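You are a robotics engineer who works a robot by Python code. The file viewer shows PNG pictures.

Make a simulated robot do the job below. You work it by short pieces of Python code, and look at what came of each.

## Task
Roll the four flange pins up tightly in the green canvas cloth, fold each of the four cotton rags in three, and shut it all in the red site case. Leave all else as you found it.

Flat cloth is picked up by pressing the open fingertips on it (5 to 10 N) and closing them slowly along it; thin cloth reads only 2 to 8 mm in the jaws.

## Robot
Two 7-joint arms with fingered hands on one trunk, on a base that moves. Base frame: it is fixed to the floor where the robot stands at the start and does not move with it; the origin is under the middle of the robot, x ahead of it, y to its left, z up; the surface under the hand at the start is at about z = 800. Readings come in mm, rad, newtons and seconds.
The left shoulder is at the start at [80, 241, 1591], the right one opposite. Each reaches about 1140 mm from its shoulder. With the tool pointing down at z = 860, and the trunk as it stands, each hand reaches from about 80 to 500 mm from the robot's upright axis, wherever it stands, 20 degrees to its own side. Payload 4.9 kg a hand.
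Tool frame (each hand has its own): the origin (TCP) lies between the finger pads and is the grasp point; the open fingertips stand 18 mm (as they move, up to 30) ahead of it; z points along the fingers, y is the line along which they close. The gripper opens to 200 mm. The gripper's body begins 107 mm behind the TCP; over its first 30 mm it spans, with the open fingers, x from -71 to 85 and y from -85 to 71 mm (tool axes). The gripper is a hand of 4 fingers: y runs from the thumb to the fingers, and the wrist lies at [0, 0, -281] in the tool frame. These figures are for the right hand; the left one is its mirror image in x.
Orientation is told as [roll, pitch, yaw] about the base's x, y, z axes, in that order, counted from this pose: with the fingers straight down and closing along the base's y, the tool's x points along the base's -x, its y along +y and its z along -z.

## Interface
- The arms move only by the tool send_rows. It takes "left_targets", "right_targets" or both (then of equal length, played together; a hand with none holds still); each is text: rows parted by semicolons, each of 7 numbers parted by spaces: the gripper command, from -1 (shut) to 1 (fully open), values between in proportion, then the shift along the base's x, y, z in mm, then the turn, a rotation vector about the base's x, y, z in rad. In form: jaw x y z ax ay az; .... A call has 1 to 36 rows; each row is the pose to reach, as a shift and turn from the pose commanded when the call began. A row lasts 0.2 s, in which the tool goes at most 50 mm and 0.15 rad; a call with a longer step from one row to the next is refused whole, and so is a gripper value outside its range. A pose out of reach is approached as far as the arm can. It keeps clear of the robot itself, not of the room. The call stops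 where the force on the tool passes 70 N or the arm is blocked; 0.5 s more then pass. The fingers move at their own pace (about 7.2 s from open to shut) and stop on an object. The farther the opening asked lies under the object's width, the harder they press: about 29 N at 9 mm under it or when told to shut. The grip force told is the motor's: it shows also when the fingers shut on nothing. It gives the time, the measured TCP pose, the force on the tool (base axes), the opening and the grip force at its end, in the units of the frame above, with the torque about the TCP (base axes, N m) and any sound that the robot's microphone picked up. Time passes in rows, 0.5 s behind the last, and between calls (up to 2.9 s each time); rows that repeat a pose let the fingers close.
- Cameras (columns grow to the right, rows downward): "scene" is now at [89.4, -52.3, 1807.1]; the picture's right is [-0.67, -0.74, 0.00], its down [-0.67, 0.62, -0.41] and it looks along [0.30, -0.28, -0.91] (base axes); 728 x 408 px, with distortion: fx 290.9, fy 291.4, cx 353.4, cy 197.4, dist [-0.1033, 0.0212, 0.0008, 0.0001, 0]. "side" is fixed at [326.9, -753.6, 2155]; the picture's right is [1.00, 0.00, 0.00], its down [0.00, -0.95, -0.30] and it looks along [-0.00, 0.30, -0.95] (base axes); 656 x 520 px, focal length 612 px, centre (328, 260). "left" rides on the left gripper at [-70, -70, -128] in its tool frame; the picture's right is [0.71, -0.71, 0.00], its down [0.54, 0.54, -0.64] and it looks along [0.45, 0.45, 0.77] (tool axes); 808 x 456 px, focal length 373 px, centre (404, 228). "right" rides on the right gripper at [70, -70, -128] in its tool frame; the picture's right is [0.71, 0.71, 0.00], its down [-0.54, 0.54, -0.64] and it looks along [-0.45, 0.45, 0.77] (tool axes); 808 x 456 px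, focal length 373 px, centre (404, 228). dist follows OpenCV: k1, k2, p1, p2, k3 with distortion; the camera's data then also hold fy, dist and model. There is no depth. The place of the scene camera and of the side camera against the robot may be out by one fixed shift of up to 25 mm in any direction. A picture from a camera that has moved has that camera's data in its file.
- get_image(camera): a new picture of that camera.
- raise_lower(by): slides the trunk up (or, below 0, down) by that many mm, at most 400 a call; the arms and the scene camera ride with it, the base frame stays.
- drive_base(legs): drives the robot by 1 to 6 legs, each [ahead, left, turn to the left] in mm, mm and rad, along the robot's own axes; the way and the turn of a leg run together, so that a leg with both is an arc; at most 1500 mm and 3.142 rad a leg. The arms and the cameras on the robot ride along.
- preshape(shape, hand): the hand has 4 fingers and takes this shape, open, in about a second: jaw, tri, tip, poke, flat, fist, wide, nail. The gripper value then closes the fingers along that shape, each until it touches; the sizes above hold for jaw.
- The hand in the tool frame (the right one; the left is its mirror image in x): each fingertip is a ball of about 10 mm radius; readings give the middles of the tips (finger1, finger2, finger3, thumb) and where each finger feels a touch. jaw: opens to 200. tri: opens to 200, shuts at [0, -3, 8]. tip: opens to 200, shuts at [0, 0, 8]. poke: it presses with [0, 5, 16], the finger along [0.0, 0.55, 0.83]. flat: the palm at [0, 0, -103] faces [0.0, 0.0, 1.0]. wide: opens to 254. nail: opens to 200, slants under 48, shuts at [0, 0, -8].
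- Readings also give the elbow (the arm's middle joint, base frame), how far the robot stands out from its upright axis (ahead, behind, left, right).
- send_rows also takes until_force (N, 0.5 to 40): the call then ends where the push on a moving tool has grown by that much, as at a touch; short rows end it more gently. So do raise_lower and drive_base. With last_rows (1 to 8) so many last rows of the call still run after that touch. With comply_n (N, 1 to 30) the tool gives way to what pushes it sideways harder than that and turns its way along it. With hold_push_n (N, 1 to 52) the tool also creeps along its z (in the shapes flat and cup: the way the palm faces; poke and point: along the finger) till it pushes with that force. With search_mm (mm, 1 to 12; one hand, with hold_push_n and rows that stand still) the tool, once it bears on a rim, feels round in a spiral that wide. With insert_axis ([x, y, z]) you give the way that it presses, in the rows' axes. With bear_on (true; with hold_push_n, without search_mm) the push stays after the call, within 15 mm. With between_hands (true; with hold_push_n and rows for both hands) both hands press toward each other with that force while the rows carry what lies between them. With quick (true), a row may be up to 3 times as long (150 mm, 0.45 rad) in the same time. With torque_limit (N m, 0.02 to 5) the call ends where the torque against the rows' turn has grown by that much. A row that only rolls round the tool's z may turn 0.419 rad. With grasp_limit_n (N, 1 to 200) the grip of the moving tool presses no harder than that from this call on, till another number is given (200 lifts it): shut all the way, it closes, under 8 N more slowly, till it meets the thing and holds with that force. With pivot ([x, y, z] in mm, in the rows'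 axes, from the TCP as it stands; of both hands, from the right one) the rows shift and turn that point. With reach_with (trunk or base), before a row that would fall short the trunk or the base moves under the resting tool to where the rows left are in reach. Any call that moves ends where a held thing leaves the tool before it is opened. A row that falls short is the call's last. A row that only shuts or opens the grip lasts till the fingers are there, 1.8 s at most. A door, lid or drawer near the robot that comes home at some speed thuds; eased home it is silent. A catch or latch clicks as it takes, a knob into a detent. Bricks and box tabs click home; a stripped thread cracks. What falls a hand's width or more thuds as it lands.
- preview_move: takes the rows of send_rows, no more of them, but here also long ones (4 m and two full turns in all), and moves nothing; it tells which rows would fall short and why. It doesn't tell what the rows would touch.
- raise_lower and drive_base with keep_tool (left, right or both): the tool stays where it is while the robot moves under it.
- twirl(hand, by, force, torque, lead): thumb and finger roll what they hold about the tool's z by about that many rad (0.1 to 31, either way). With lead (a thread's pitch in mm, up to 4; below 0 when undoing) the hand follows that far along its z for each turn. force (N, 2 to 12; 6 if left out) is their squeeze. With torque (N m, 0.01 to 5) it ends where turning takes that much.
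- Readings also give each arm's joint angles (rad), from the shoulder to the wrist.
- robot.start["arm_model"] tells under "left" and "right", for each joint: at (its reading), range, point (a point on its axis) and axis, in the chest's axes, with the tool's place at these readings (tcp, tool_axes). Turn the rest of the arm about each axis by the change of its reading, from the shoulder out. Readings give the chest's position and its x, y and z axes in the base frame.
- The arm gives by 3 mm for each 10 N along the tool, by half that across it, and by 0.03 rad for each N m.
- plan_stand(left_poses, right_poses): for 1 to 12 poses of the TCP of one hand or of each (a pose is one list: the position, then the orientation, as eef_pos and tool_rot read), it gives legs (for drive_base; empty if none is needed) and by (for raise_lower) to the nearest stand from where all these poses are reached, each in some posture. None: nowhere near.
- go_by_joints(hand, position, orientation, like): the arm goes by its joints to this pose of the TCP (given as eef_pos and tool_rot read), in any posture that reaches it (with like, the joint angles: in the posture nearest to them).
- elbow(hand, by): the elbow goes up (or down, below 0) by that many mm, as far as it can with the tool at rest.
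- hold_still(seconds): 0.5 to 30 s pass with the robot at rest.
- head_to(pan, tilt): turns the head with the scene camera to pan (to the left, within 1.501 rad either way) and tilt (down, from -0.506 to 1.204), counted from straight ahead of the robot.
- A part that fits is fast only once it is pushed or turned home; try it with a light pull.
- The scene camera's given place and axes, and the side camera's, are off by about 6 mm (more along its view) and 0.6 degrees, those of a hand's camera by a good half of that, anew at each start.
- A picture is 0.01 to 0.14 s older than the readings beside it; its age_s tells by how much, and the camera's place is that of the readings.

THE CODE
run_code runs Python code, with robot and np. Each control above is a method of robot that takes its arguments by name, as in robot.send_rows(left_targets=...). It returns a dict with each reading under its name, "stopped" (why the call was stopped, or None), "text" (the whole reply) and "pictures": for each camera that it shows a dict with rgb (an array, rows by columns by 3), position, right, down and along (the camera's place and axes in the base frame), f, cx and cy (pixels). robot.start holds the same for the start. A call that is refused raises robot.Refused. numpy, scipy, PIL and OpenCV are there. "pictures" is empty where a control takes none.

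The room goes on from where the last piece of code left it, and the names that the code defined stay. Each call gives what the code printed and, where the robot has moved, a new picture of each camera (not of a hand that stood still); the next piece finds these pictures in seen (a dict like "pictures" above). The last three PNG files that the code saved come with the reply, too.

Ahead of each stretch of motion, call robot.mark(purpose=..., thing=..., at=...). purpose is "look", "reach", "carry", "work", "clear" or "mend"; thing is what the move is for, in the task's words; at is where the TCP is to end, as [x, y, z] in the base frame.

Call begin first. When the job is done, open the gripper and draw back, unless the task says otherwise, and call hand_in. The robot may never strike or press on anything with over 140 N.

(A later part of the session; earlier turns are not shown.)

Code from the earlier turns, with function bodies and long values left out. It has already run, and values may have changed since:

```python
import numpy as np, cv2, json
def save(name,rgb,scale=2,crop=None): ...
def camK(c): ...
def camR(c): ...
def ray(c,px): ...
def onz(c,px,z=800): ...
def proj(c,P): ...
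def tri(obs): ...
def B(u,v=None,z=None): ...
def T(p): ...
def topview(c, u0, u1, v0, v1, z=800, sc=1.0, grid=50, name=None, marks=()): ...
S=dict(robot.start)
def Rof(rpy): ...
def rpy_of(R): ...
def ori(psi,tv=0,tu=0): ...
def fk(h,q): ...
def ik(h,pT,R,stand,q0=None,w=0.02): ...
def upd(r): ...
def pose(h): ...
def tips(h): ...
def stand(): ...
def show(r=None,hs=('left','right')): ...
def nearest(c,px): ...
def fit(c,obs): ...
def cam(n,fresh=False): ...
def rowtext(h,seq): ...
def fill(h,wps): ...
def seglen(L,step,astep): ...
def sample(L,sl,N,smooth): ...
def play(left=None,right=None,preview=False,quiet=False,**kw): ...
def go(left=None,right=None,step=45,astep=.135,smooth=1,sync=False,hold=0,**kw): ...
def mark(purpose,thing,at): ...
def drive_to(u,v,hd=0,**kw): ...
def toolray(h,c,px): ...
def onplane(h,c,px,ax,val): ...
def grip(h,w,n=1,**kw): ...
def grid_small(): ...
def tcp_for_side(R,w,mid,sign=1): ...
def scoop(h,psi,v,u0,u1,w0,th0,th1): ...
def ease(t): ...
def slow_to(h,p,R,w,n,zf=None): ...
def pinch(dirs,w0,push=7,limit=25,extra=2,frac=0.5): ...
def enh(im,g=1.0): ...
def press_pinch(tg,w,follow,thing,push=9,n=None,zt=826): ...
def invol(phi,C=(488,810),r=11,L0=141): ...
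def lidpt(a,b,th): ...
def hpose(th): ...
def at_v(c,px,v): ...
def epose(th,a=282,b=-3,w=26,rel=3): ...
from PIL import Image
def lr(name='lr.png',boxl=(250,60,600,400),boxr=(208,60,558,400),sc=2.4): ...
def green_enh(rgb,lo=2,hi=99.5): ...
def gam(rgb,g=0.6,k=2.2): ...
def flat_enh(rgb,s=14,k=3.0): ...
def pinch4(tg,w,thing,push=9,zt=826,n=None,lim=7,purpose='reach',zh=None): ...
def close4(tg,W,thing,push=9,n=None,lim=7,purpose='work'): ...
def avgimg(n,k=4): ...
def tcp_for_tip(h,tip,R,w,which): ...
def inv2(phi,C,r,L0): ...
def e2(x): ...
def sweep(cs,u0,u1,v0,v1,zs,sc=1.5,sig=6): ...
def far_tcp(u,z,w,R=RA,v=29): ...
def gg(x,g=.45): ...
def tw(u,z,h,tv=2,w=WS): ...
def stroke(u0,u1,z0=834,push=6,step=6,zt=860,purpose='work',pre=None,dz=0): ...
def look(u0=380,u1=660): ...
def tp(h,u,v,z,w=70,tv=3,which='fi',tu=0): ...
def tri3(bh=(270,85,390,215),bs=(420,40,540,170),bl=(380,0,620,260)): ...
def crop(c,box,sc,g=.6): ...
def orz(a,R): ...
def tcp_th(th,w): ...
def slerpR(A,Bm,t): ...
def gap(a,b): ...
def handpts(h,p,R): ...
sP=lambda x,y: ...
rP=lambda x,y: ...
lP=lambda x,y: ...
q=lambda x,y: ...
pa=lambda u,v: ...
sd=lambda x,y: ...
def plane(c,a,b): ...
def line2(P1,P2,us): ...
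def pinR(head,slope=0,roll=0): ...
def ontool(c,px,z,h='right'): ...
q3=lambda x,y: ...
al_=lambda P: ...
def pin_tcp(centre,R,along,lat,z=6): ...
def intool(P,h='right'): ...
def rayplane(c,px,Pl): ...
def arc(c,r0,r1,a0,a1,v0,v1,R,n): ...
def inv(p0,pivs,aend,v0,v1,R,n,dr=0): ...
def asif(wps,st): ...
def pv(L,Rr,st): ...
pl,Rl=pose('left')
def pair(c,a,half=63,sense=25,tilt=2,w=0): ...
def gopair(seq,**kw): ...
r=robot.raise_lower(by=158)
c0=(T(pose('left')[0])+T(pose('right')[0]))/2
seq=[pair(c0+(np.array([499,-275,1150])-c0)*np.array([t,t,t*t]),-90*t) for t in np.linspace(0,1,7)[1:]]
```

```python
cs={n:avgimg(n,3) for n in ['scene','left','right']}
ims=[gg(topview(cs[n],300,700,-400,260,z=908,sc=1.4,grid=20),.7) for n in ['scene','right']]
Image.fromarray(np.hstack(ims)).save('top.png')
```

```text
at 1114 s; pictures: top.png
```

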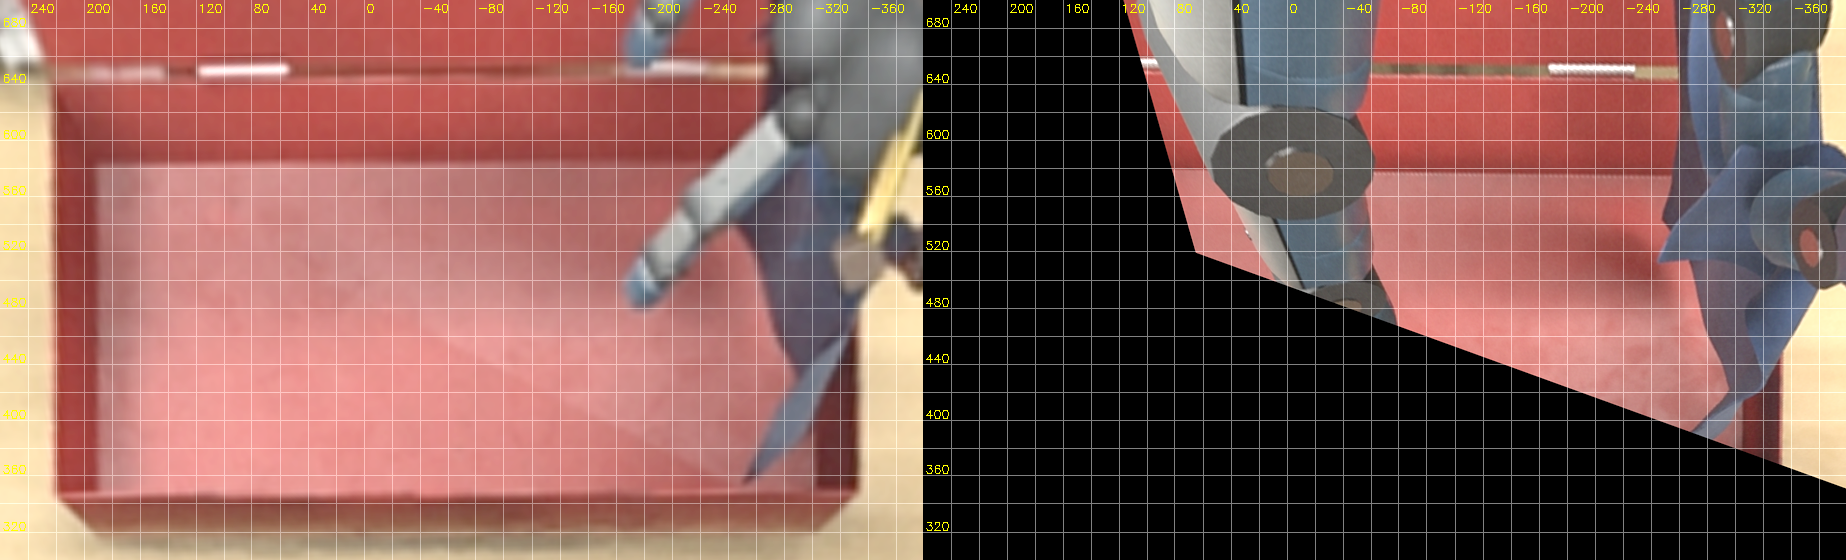

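```python
mark('carry','blue cotton rag',[499,70,828])
seq=[pair(c,-90) for c in [(498,-270,1125),(498,-230,1080),(498,-80,955)]]
r=gopair(seq,step=30,quiet=True)
if not r.get('stopped'):
    seq=[pair(c,-90) for c in [(498,30,865),(498,68,836),(498,70,829)]]
    r=gopair(seq,step=16,hold=2)
print(T(S['left_elbow']),T(S['right_elbow']))
```

```text
> left_mean force: [-1.88, 2.54, 0.98]
  > right_mean force: [1.32, -1.12, -0.81]
  > left joints allow a turn about the tool's z of: [1.396, -3.665]
  > right joints allow a turn about the tool's z of: [2.443, -4.363]
left T [560.6  68.8 829.2] psi,tv,tu [114.6   2.2   0.2] F [-3.4  0.   0.9] w 0.0 g 12.3 q [0.55, 1.04, -2.12, 1.34, 1.12, -1.01, -1.66]
right T [435.1  69.1 828.9] psi,tv,tu [-65.3  -2.   -0.1] F [ 1.   0.2 -1. ] w 14.1 g 11.9 q [0.17, 0.66, -1.69, 1.36, 0.64, -1.32, 0.97]
t 1121.8 stand [ -35.7  -76.2    1.6 1599.5]
[ 373.4  340.7 1356. ] [ 323.2 -313.1 1242. ]
at 1122 s; pictures: scene, right, left, side
```

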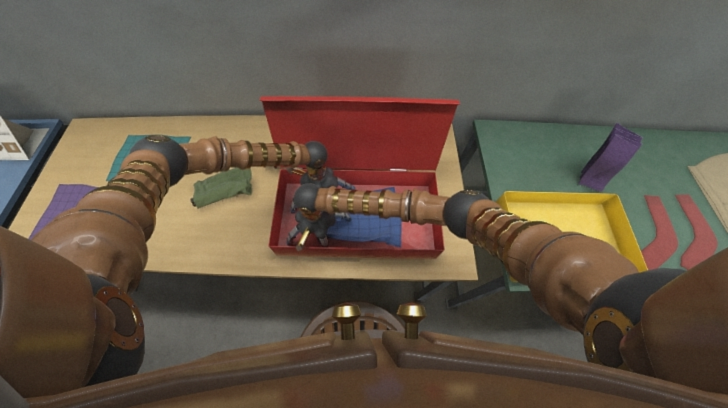

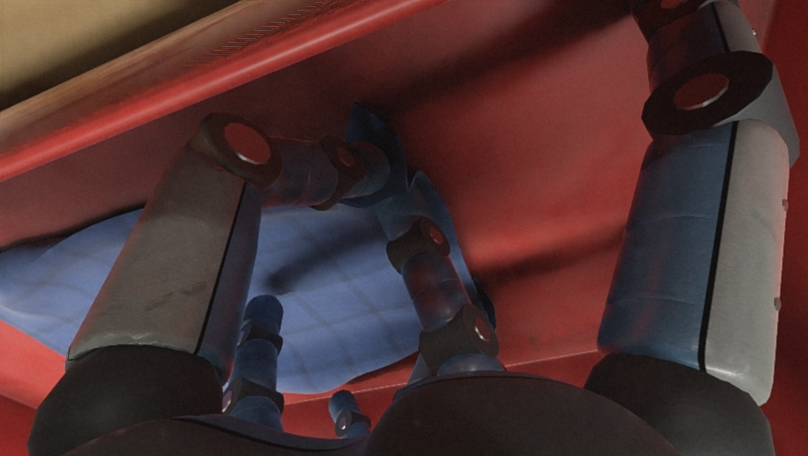

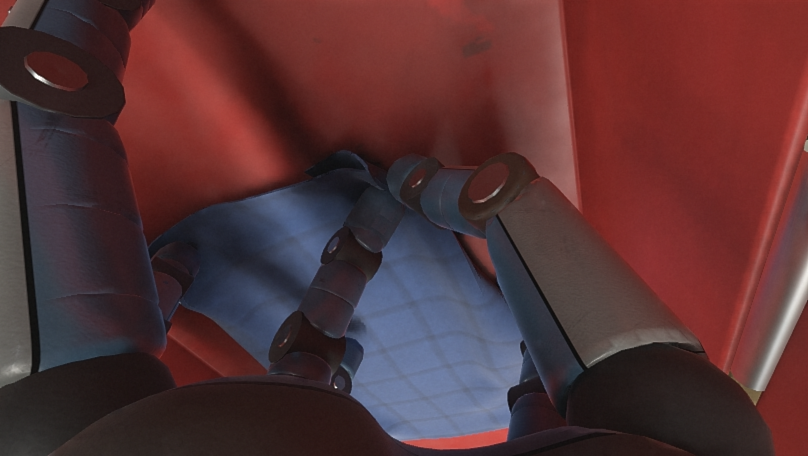

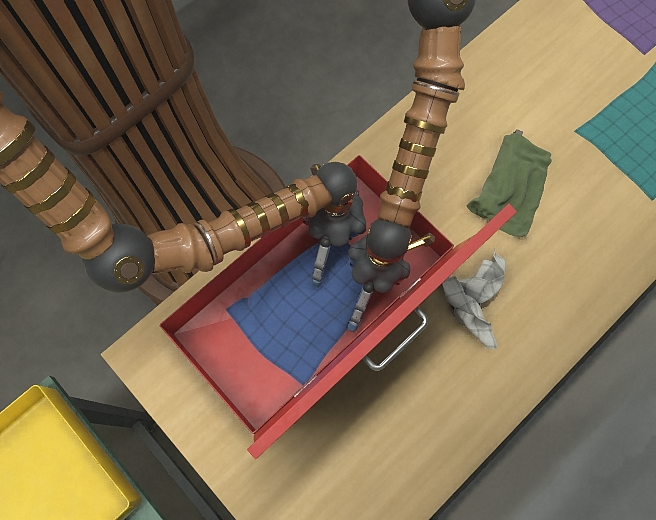

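```python
mark('clear','blue cotton rag',[498,90,990])
a,b=pair((498,70,829),-90,half=65,w=24)
play(left=[a]*4,right=[b]*4,quiet=True)
gopair([pair((498,72,860),-90,half=65,w=26),pair((498,72,945),-90,half=66,w=26),pair((490,110,1000),-70,half=80,w=38)],step=30)
cs={n:avgimg(n,3) for n in ['scene','side','left','right']}
ims=[gg(topview(cs[n],330,660,-370,240,z=805,sc=1.5,grid=20),.7) for n in cs]
Image.fromarray(np.vstack([np.hstack(ims[:2]),np.hstack(ims[2:])])).save('top.png')
```

```text
> left_touch: [-, -, [147.4, 0.2, -1.2], -]
  > left joints allow a turn about the tool's z of: [1.745, -5.061]
  > right joints allow a turn about the tool's z of: [2.793, -4.189]
left T [ 561.7  136.6 1000.5] psi,tv,tu [133.4   1.8  -0.7] F [-11.7  -0.2   0. ] w 37.8 g 0.0 q [0.8, 1.26, -2.02, 1.75, 1.19, -1.21, -1.33]
right T [ 414.9   82.3 1000.3] psi,tv,tu [-44.8  -1.8   1.3] F [ 0.6  1.8 -1.9] w 37.8 g 0.1 q [0.23, 0.83, -1.69, 1.76, 0.78, -1.59, 0.8]
t 1125.3 stand [ -35.9  -76.2    1.6 1599.8]
at 1125 s; pictures: scene, right, left, side, top.png
```

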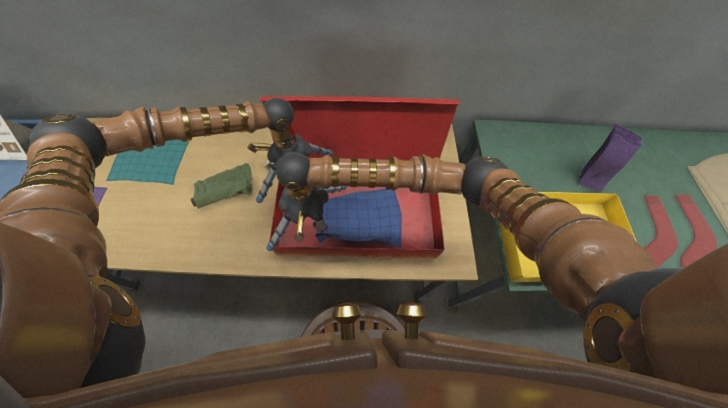

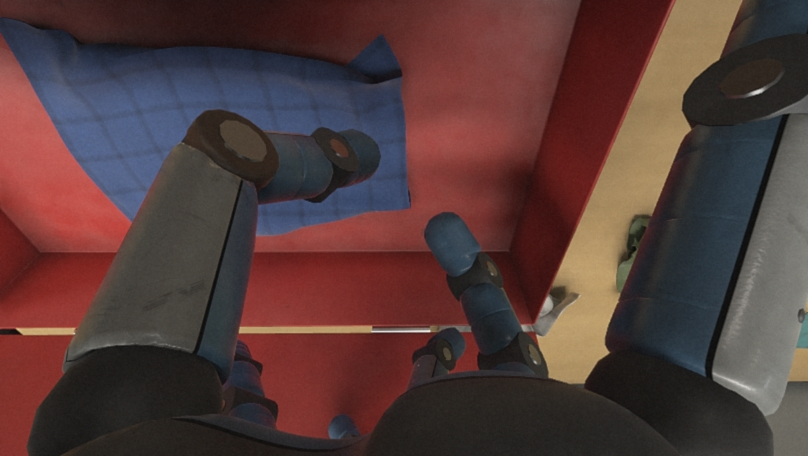

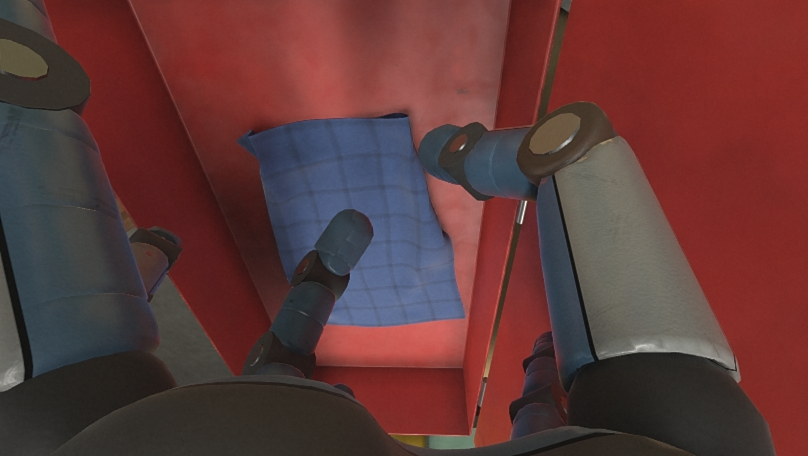

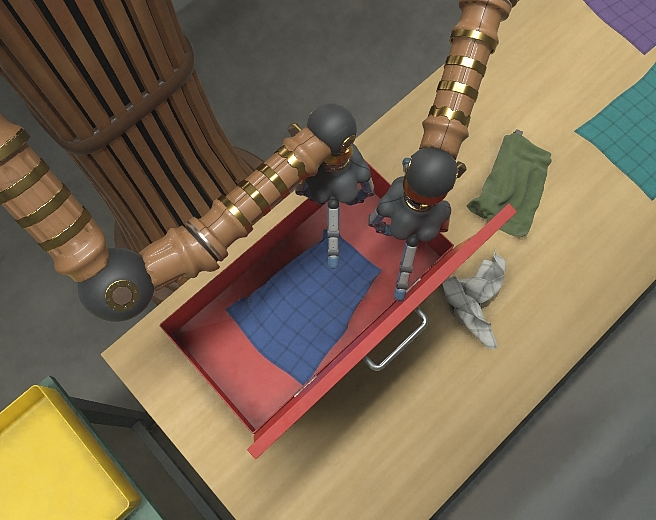

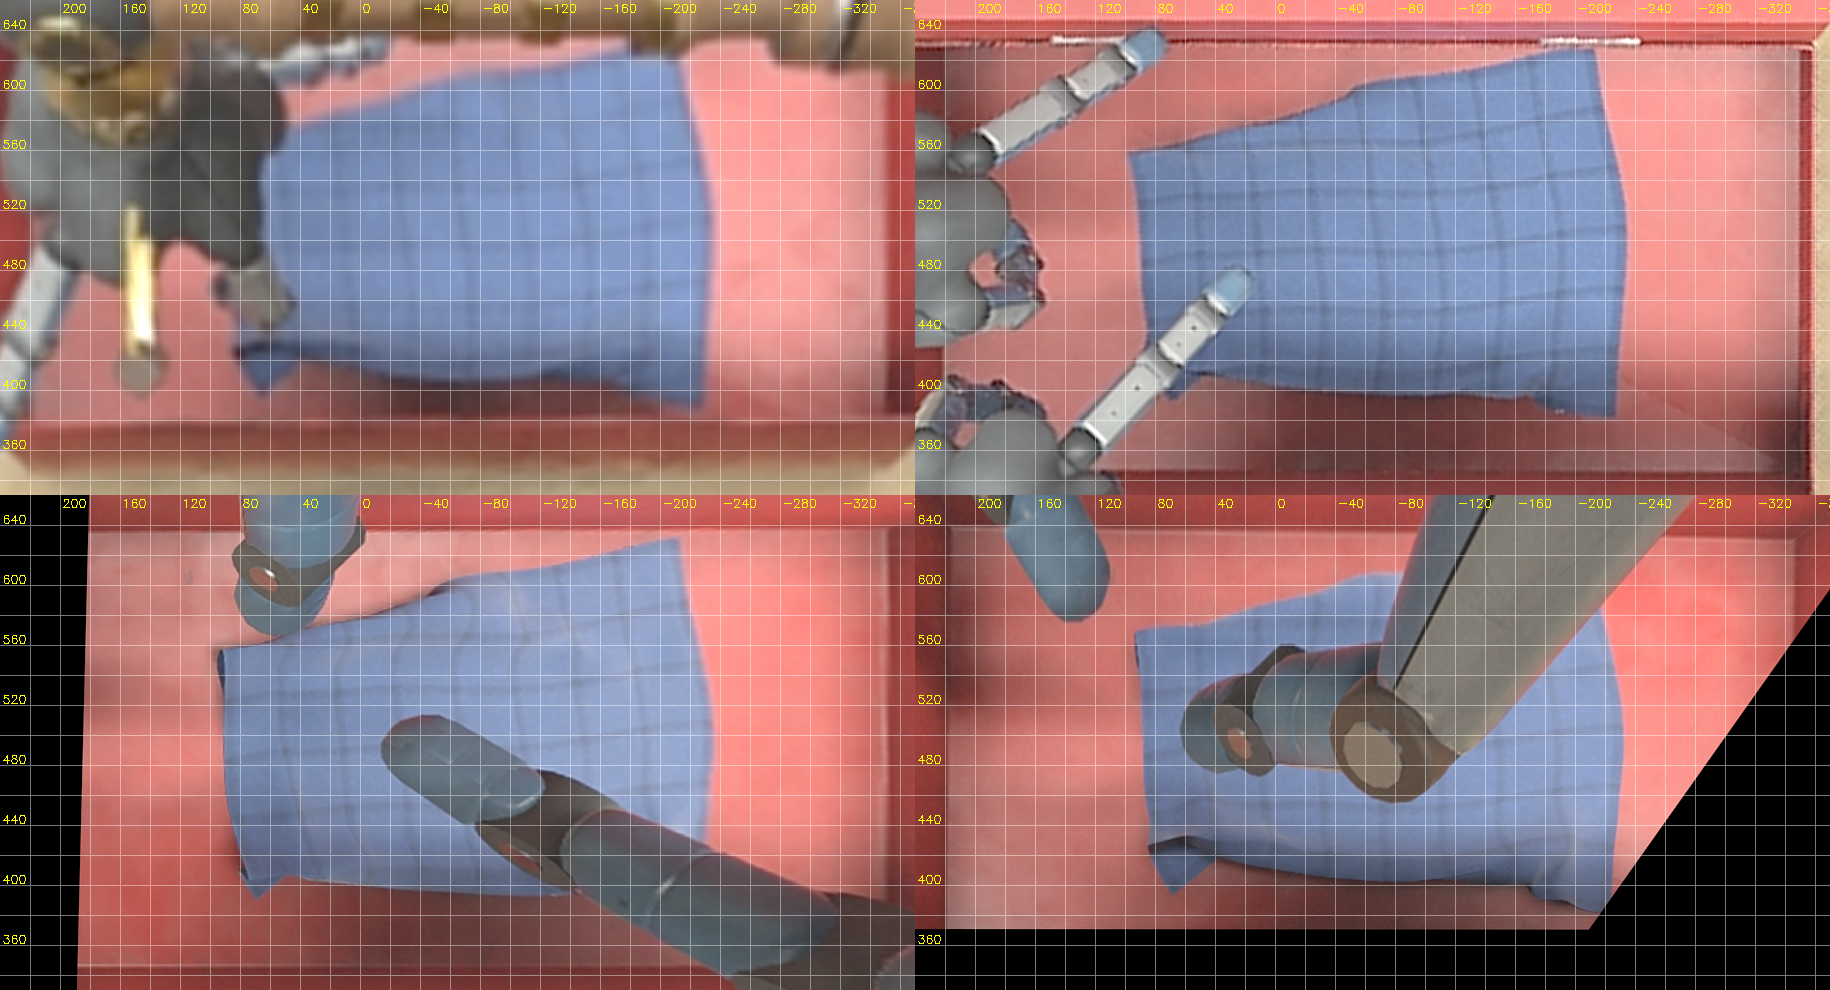

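```python
mark('reach','blue cotton rag',[502,-150,824])
go(left=[((500,190,1000),ori(-225),38),((420,260,1010),ori(-190),38)],right=[((470,0,960),ori(-85),70),((500,-150,900),ori(-90),100),((502,-150,850),ori(-90),100)],step=25,quiet=True)
go(right=[((502,-150,830),ori(-90),100)],step=10,quiet=True)
play(right=[(np.array([502,-150,825.]),ori(-90),100)]*3,hold_push_n=5,quiet=True)
mark('work','blue cotton rag',[502,-180,823])
p=T(pose('right')[0]);print(p,T(S['right_force']))
play(right=[(p+np.array([0,-7.5*(i+1),0]),ori(-90),100) for i in range(4)],hold_push_n=5,quiet=True)
mark('clear','blue cotton rag',[430,-120,1000])
go(right=[((502,-180,860),ori(-90),100),((495,-170,950),ori(-85),70),((430,-120,1000),ori(-40),44)],step=35)
cs={n:avgimg(n,3) for n in ['scene','side']}
ims=[gg(topview(cs[n],330,660,-370,240,z=805,sc=1.5,grid=20),.7) for n in cs]
Image.fromarray(np.hstack(ims[:2])).save('top.png')
```

```text
[ 502.8 -149.7  822.9] [-0.6 -0.   5.8]
  > right joints allow a turn about the tool's z of: [3.316, -4.189]
right T [ 430.1 -121.7  997.7] psi,tv,tu [-39.9  -0.2  -0.6] F [ 1.   0.2 -0.9] w 42.8 g 0.1 q [0.77, 0.93, -1.98, 2.02, 0.82, -1.55, 0.55]
t 1135.3 stand [ -35.7  -76.2    1.6 1600. ]
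at 1135 s; pictures: scene, right, left, side, top.png
```

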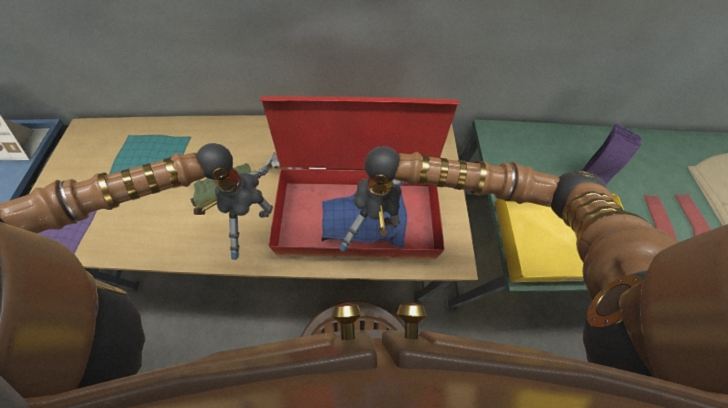

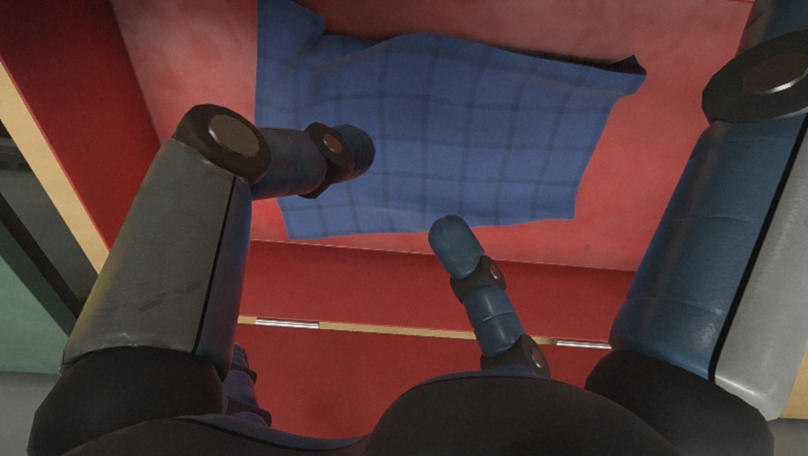

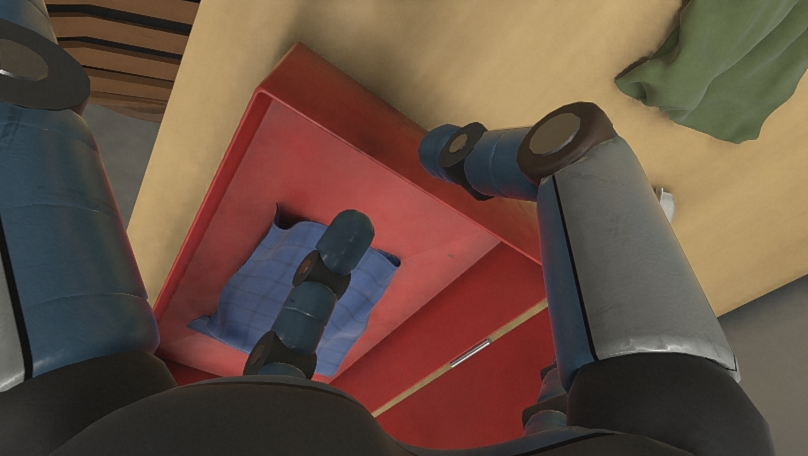

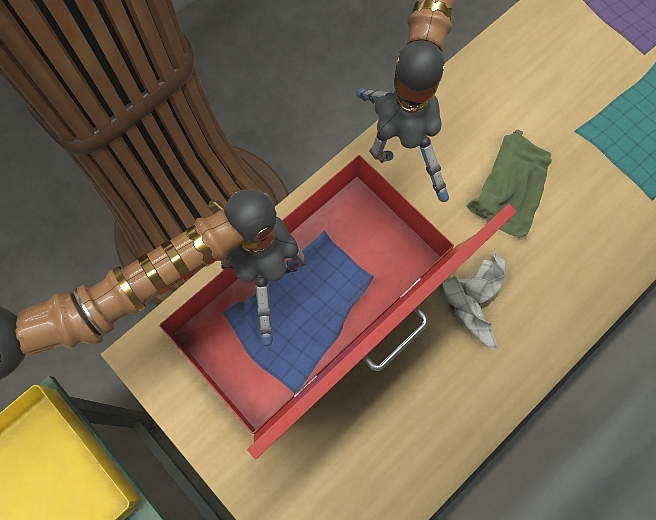

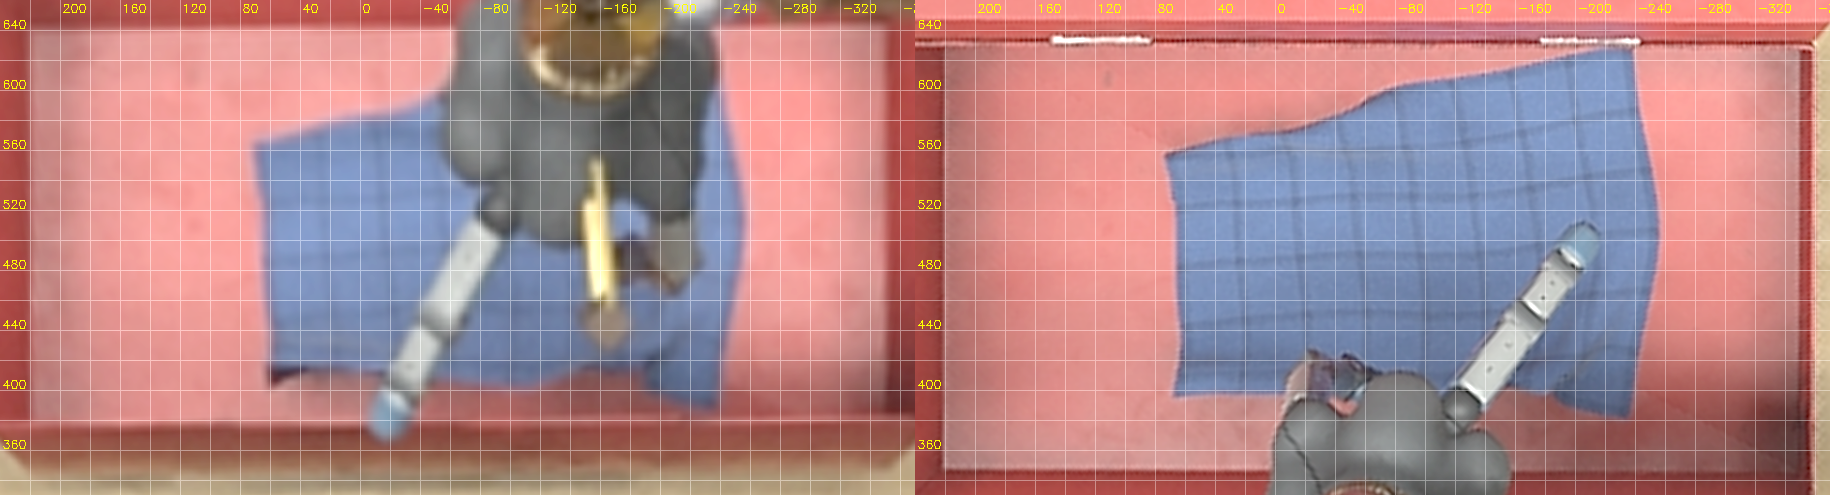

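```python
mark('reach','green canvas cloth',[700,430,890])
drive_to(-40,500,0)
upd(robot.raise_lower(by=-110))
go(right=[((560,420,905),ori(0),44),((700,400,885),ori(25),40)],left=[((540,720,905),ori(-170),36),((645,590,885),ori(-152),34)],step=42)
cs={n:avgimg(n,3) for n in ['left','right']}
t1=topview(cs['left'],520,780,340,660,z=803,sc=3,grid=20)
t2=topview(cs['right'],520,780,340,660,z=803,sc=3,grid=20)
Image.fromarray(np.hstack([gg(t1,.6),gg(t2,.6)])).save('top.png')
```

```text
left T [ 422.7  832.4 1010. ] psi,tv,tu [170.4  -0.1  -0.1] F [-1.1 -0.3  0.2] w 37.2 g 0.0 q [1.29, 1.25, -2.17, 2.11, 0.96, -1.26, -0.74]
right T [422.4 450.1 997.7] psi,tv,tu [-41.1  -0.   -0.4] F [ 1.1  0.5 -1.5] w 42.8 g 0.1 q [0.77, 0.93, -1.98, 2.02, 0.82, -1.55, 0.55]
t 1139.2 stand [ -43.3  505.7    0.4 1600. ]
  > left joints allow a turn about the tool's z of: [2.967, -3.491]
  > right joints allow a turn about the tool's z of: [4.363, -1.92]
left T [645.3 590.2 884.8] psi,tv,tu [-151.9    0.1   -0.1] F [-1.9  0.   1.6] w 33.8 g 0.1 q [0.53, 1.02, -1.67, 1.44, 1.03, -1.41, -0.1]
right T [700.6 398.9 883.3] psi,tv,tu [24.9  0.2 -0.1] F [ 0.1 -0.5 -1.2] w 40.1 g 0.0 q [0.47, 1.19, -1.82, 1.27, 1.26, -1.23, -1.09]
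t 1144.2 stand [ -43.4  505.8    0.4 1490.8]
at 1144 s; pictures: scene, right, left, side, top.png
```

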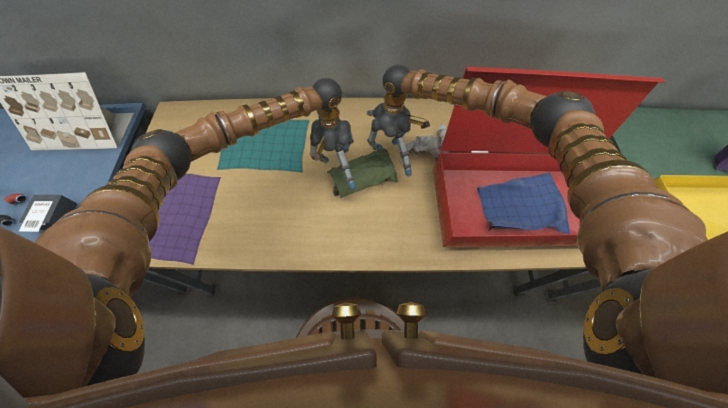

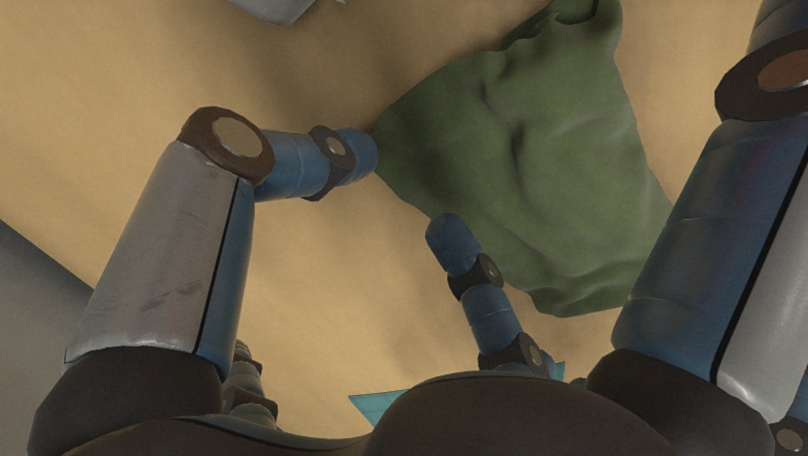

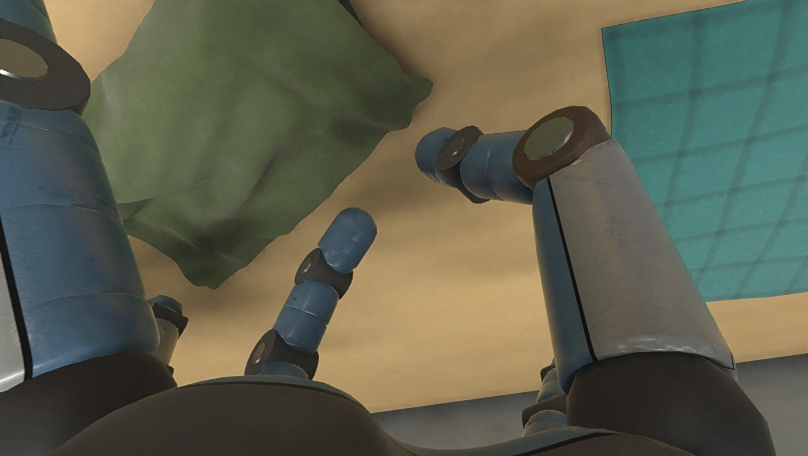

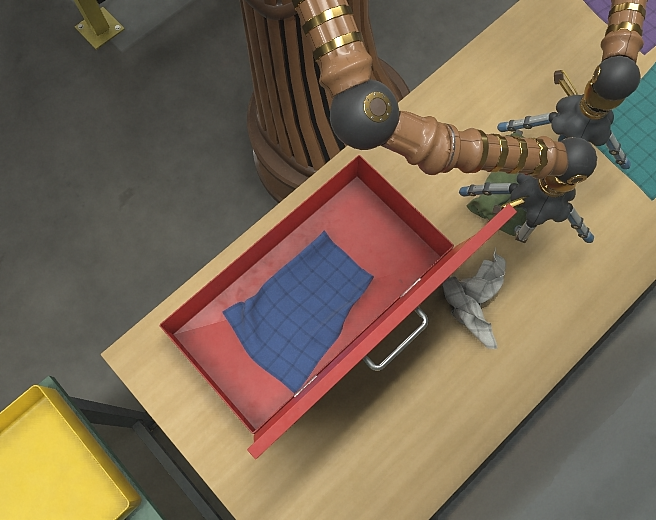

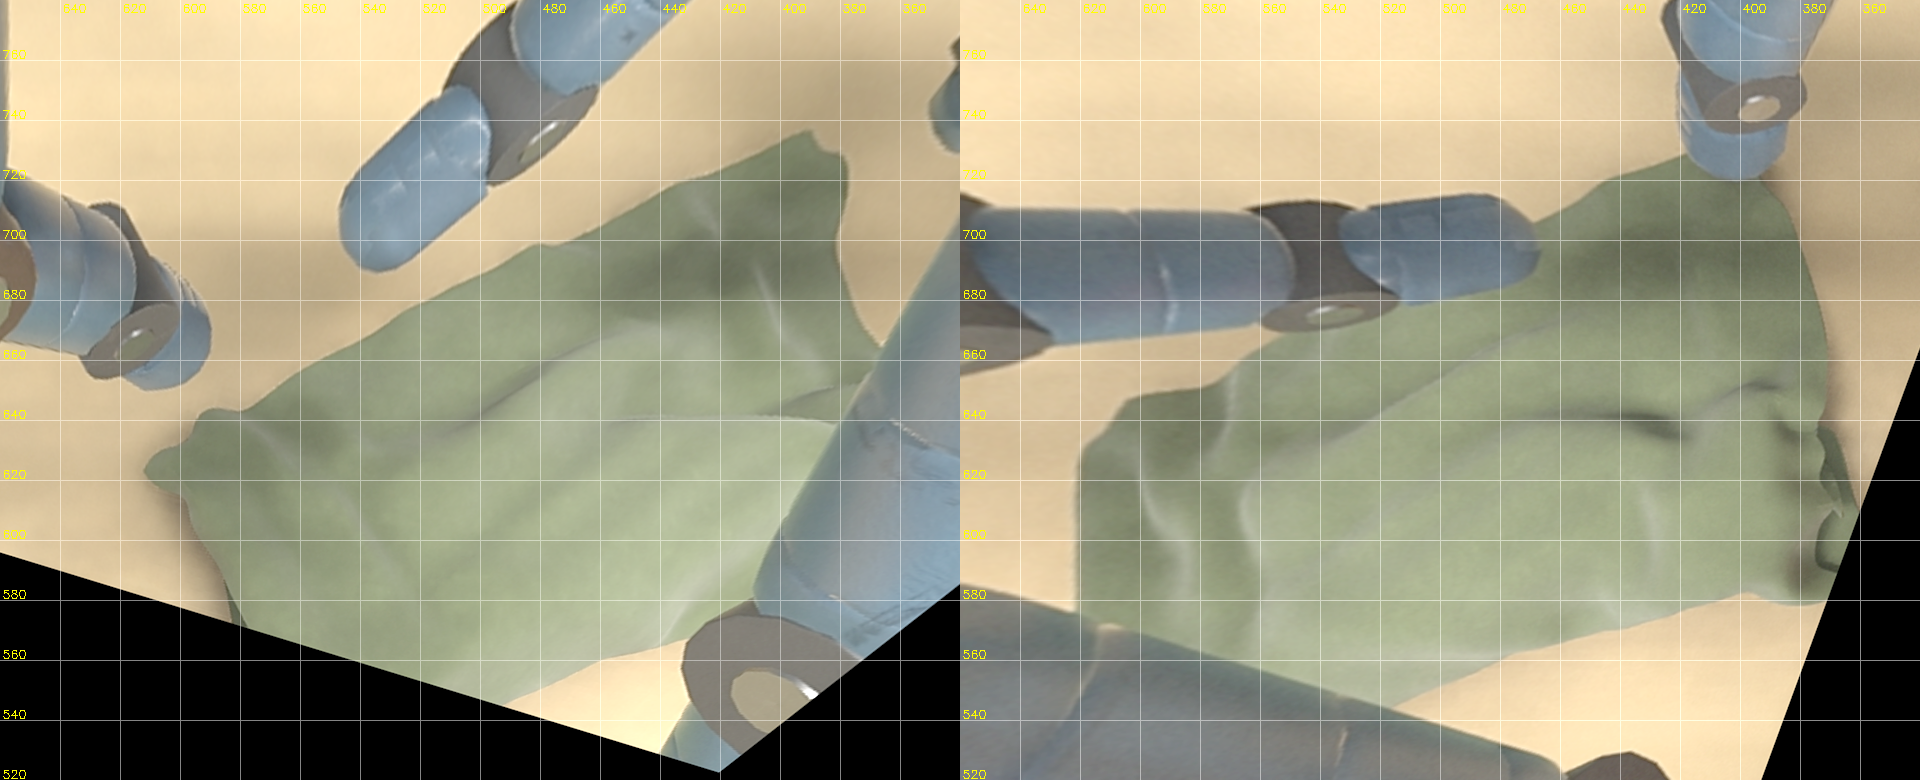

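```python
R=ori(80)
go(right=[((692,404,860),R,38),((692,404,842),R,38)],left=[((635,610,885),ori(-155),36)],step=20,quiet=True)
r=press_pinch({'right':((692,404),R,(0,0))},38,0,'green canvas cloth')
p=T(pose('right')[0])
go(right=[(p+[0,0,18],ori(72,0,4),0)],step=8,grasp_limit_n=20,hold=1)
print(S['right_fingertips'])
cs={n:avgimg(n,3) for n in ['left','right']}
t1=topview(cs['left'],520,780,340,660,z=803,sc=3,grid=20)
Image.fromarray(np.hstack([gg(t1,.6),cv2.resize(gg(cs['right']['rgb'][:,130:690],.6),(958,780))])).save('top.png')
```

```text
{'right': (np.float64(819.0), np.float64(9.3))}
  > left_mean force: [-0.43, 1.84, 0.15]
  > right_mean force: [0.98, 0.15, 9.06]
  > right joints allow a turn about the tool's z of: [5.411, -0.873]
right T [692.4 404.6 820. ] psi,tv,tu [80.1 -0.2 -0.3] F [0.8 0.9 8.9] w 0.0 g 6.9 q [0.4, 1.16, -1.92, 1.16, 1.3, -1.1, -2.06]
t 1154.1 stand [ -43.4  505.8    0.4 1489.8]
right [[115.1, 0.2, 5.6], [0.7, 10.5, 8.0], [-115.9, -0.7, 6.6], [0.3, -4.3, 8.2]]
  > right joints allow a turn about the tool's z of: [5.236, -1.047]
right T [691.7 404.3 834. ] psi,tv,tu [72.1  0.1  4. ] F [-0.2  0.8 -0.8] w 0.0 g 12.1 q [0.47, 1.16, -1.89, 1.21, 1.31, -1.09, -1.96]
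t 1155.8 stand [ -43.4  505.8    0.4 1489.8]
[[115.6, 0.2, 6.0], [0.1, 8.7, 7.4], [-115.4, -0.4, 6.1], [0.3, -4.3, 8.2]]
at 1156 s; pictures: scene, right, left, side, top.png
```

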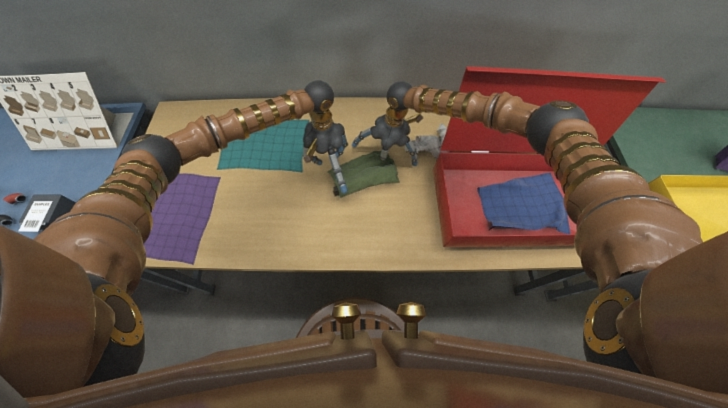

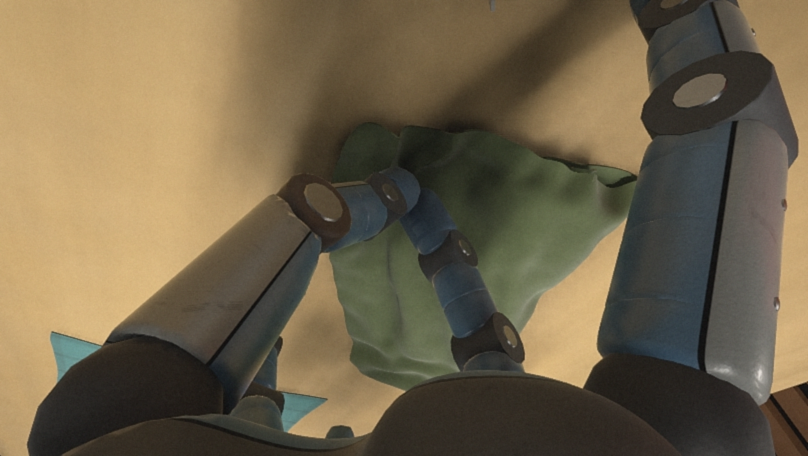

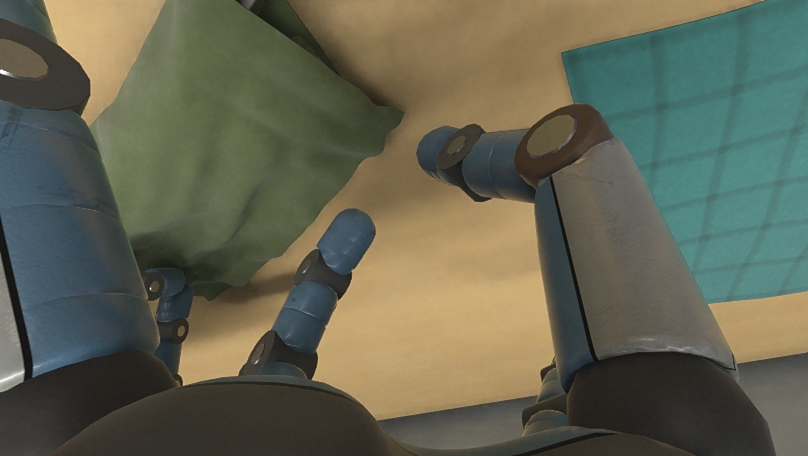

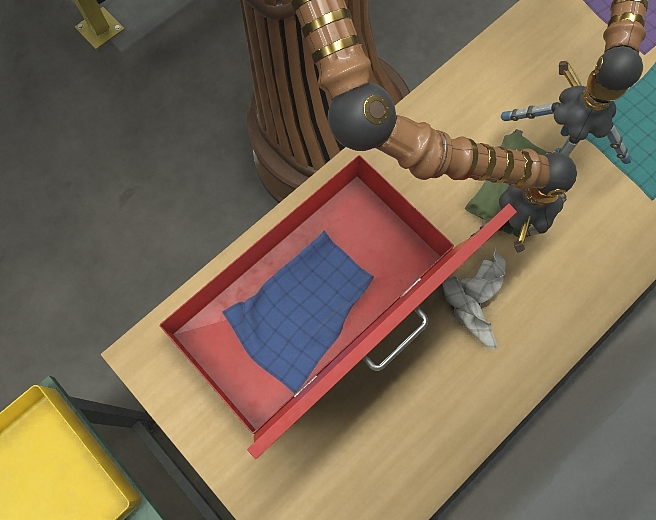

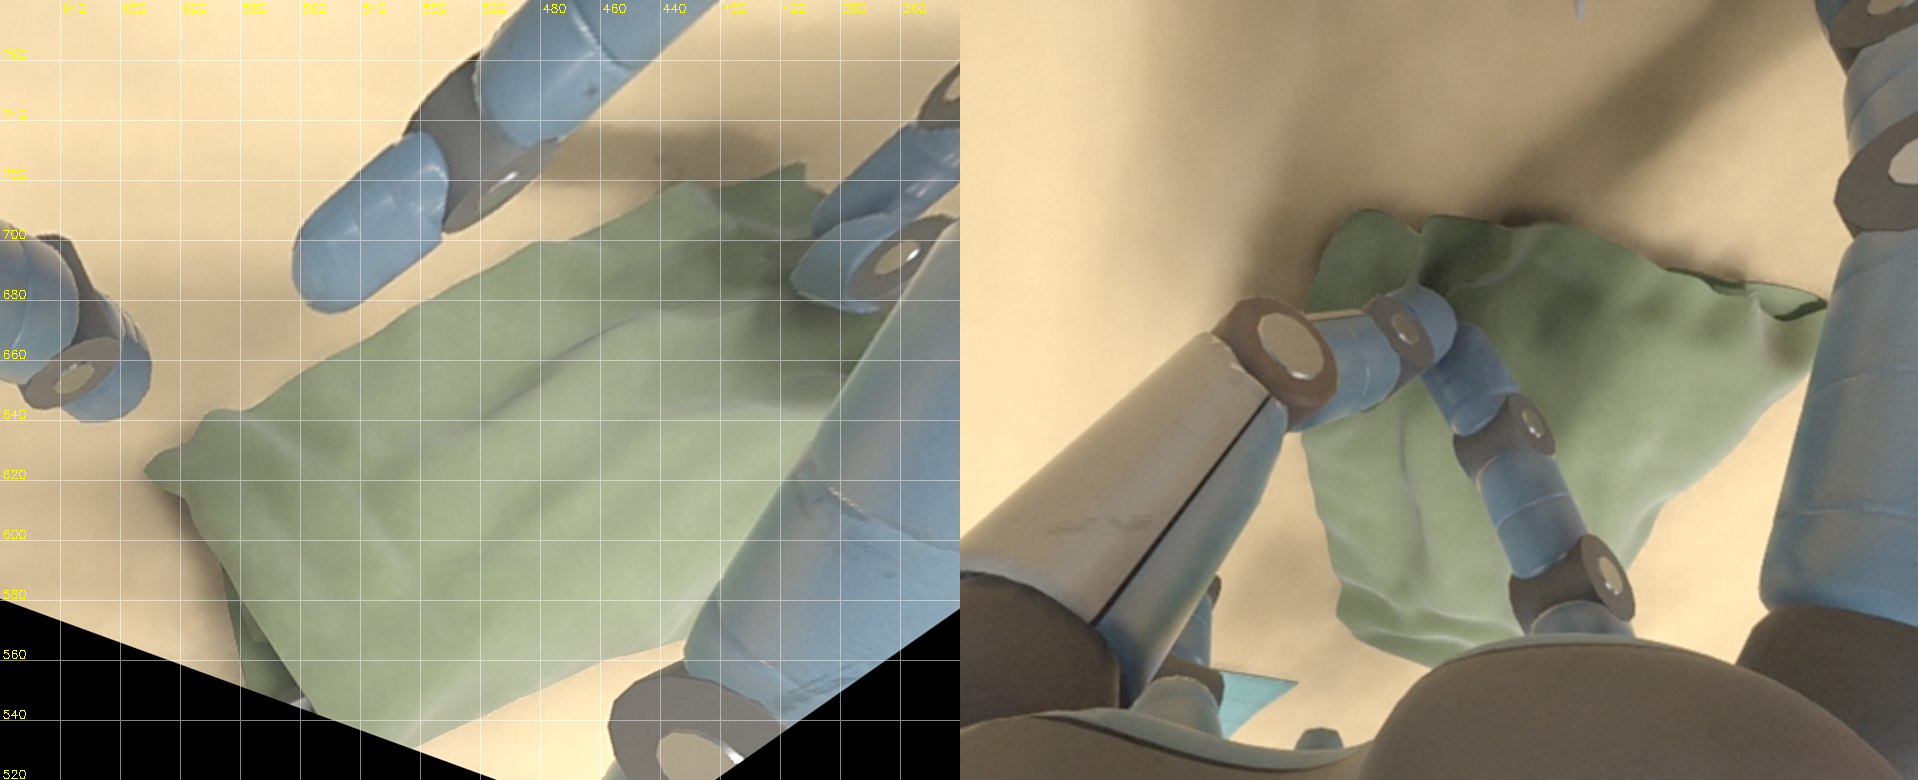

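```python
R=ori(14)
mark('mend','green canvas cloth',[702,433,820])
go(right=[((696,412,850),ori(55),20),((702,433,850),R,40),((702,433,842),R,40)],left=[((600,680,900),ori(-165),60)],step=20,hold=2,quiet=True)
cs={n:avgimg(n,3) for n in ['left','right']}
t=tips('right');print(t)
ims=[gg(topview(cs[n],600,780,340,560,z=803,sc=4,grid=20,marks=[t[1],t[3]]),.6) for n in cs]
Image.fromarray(np.hstack(ims)).save('top.png')
```

```text
[[560.8 397.4 854.6]
 [693.9 462.2 834.3]
 [843.4 470.  855.1]
 [709.6 404.4 834.6]]
at 1159 s; pictures: scene, right, left, side, top.png
```

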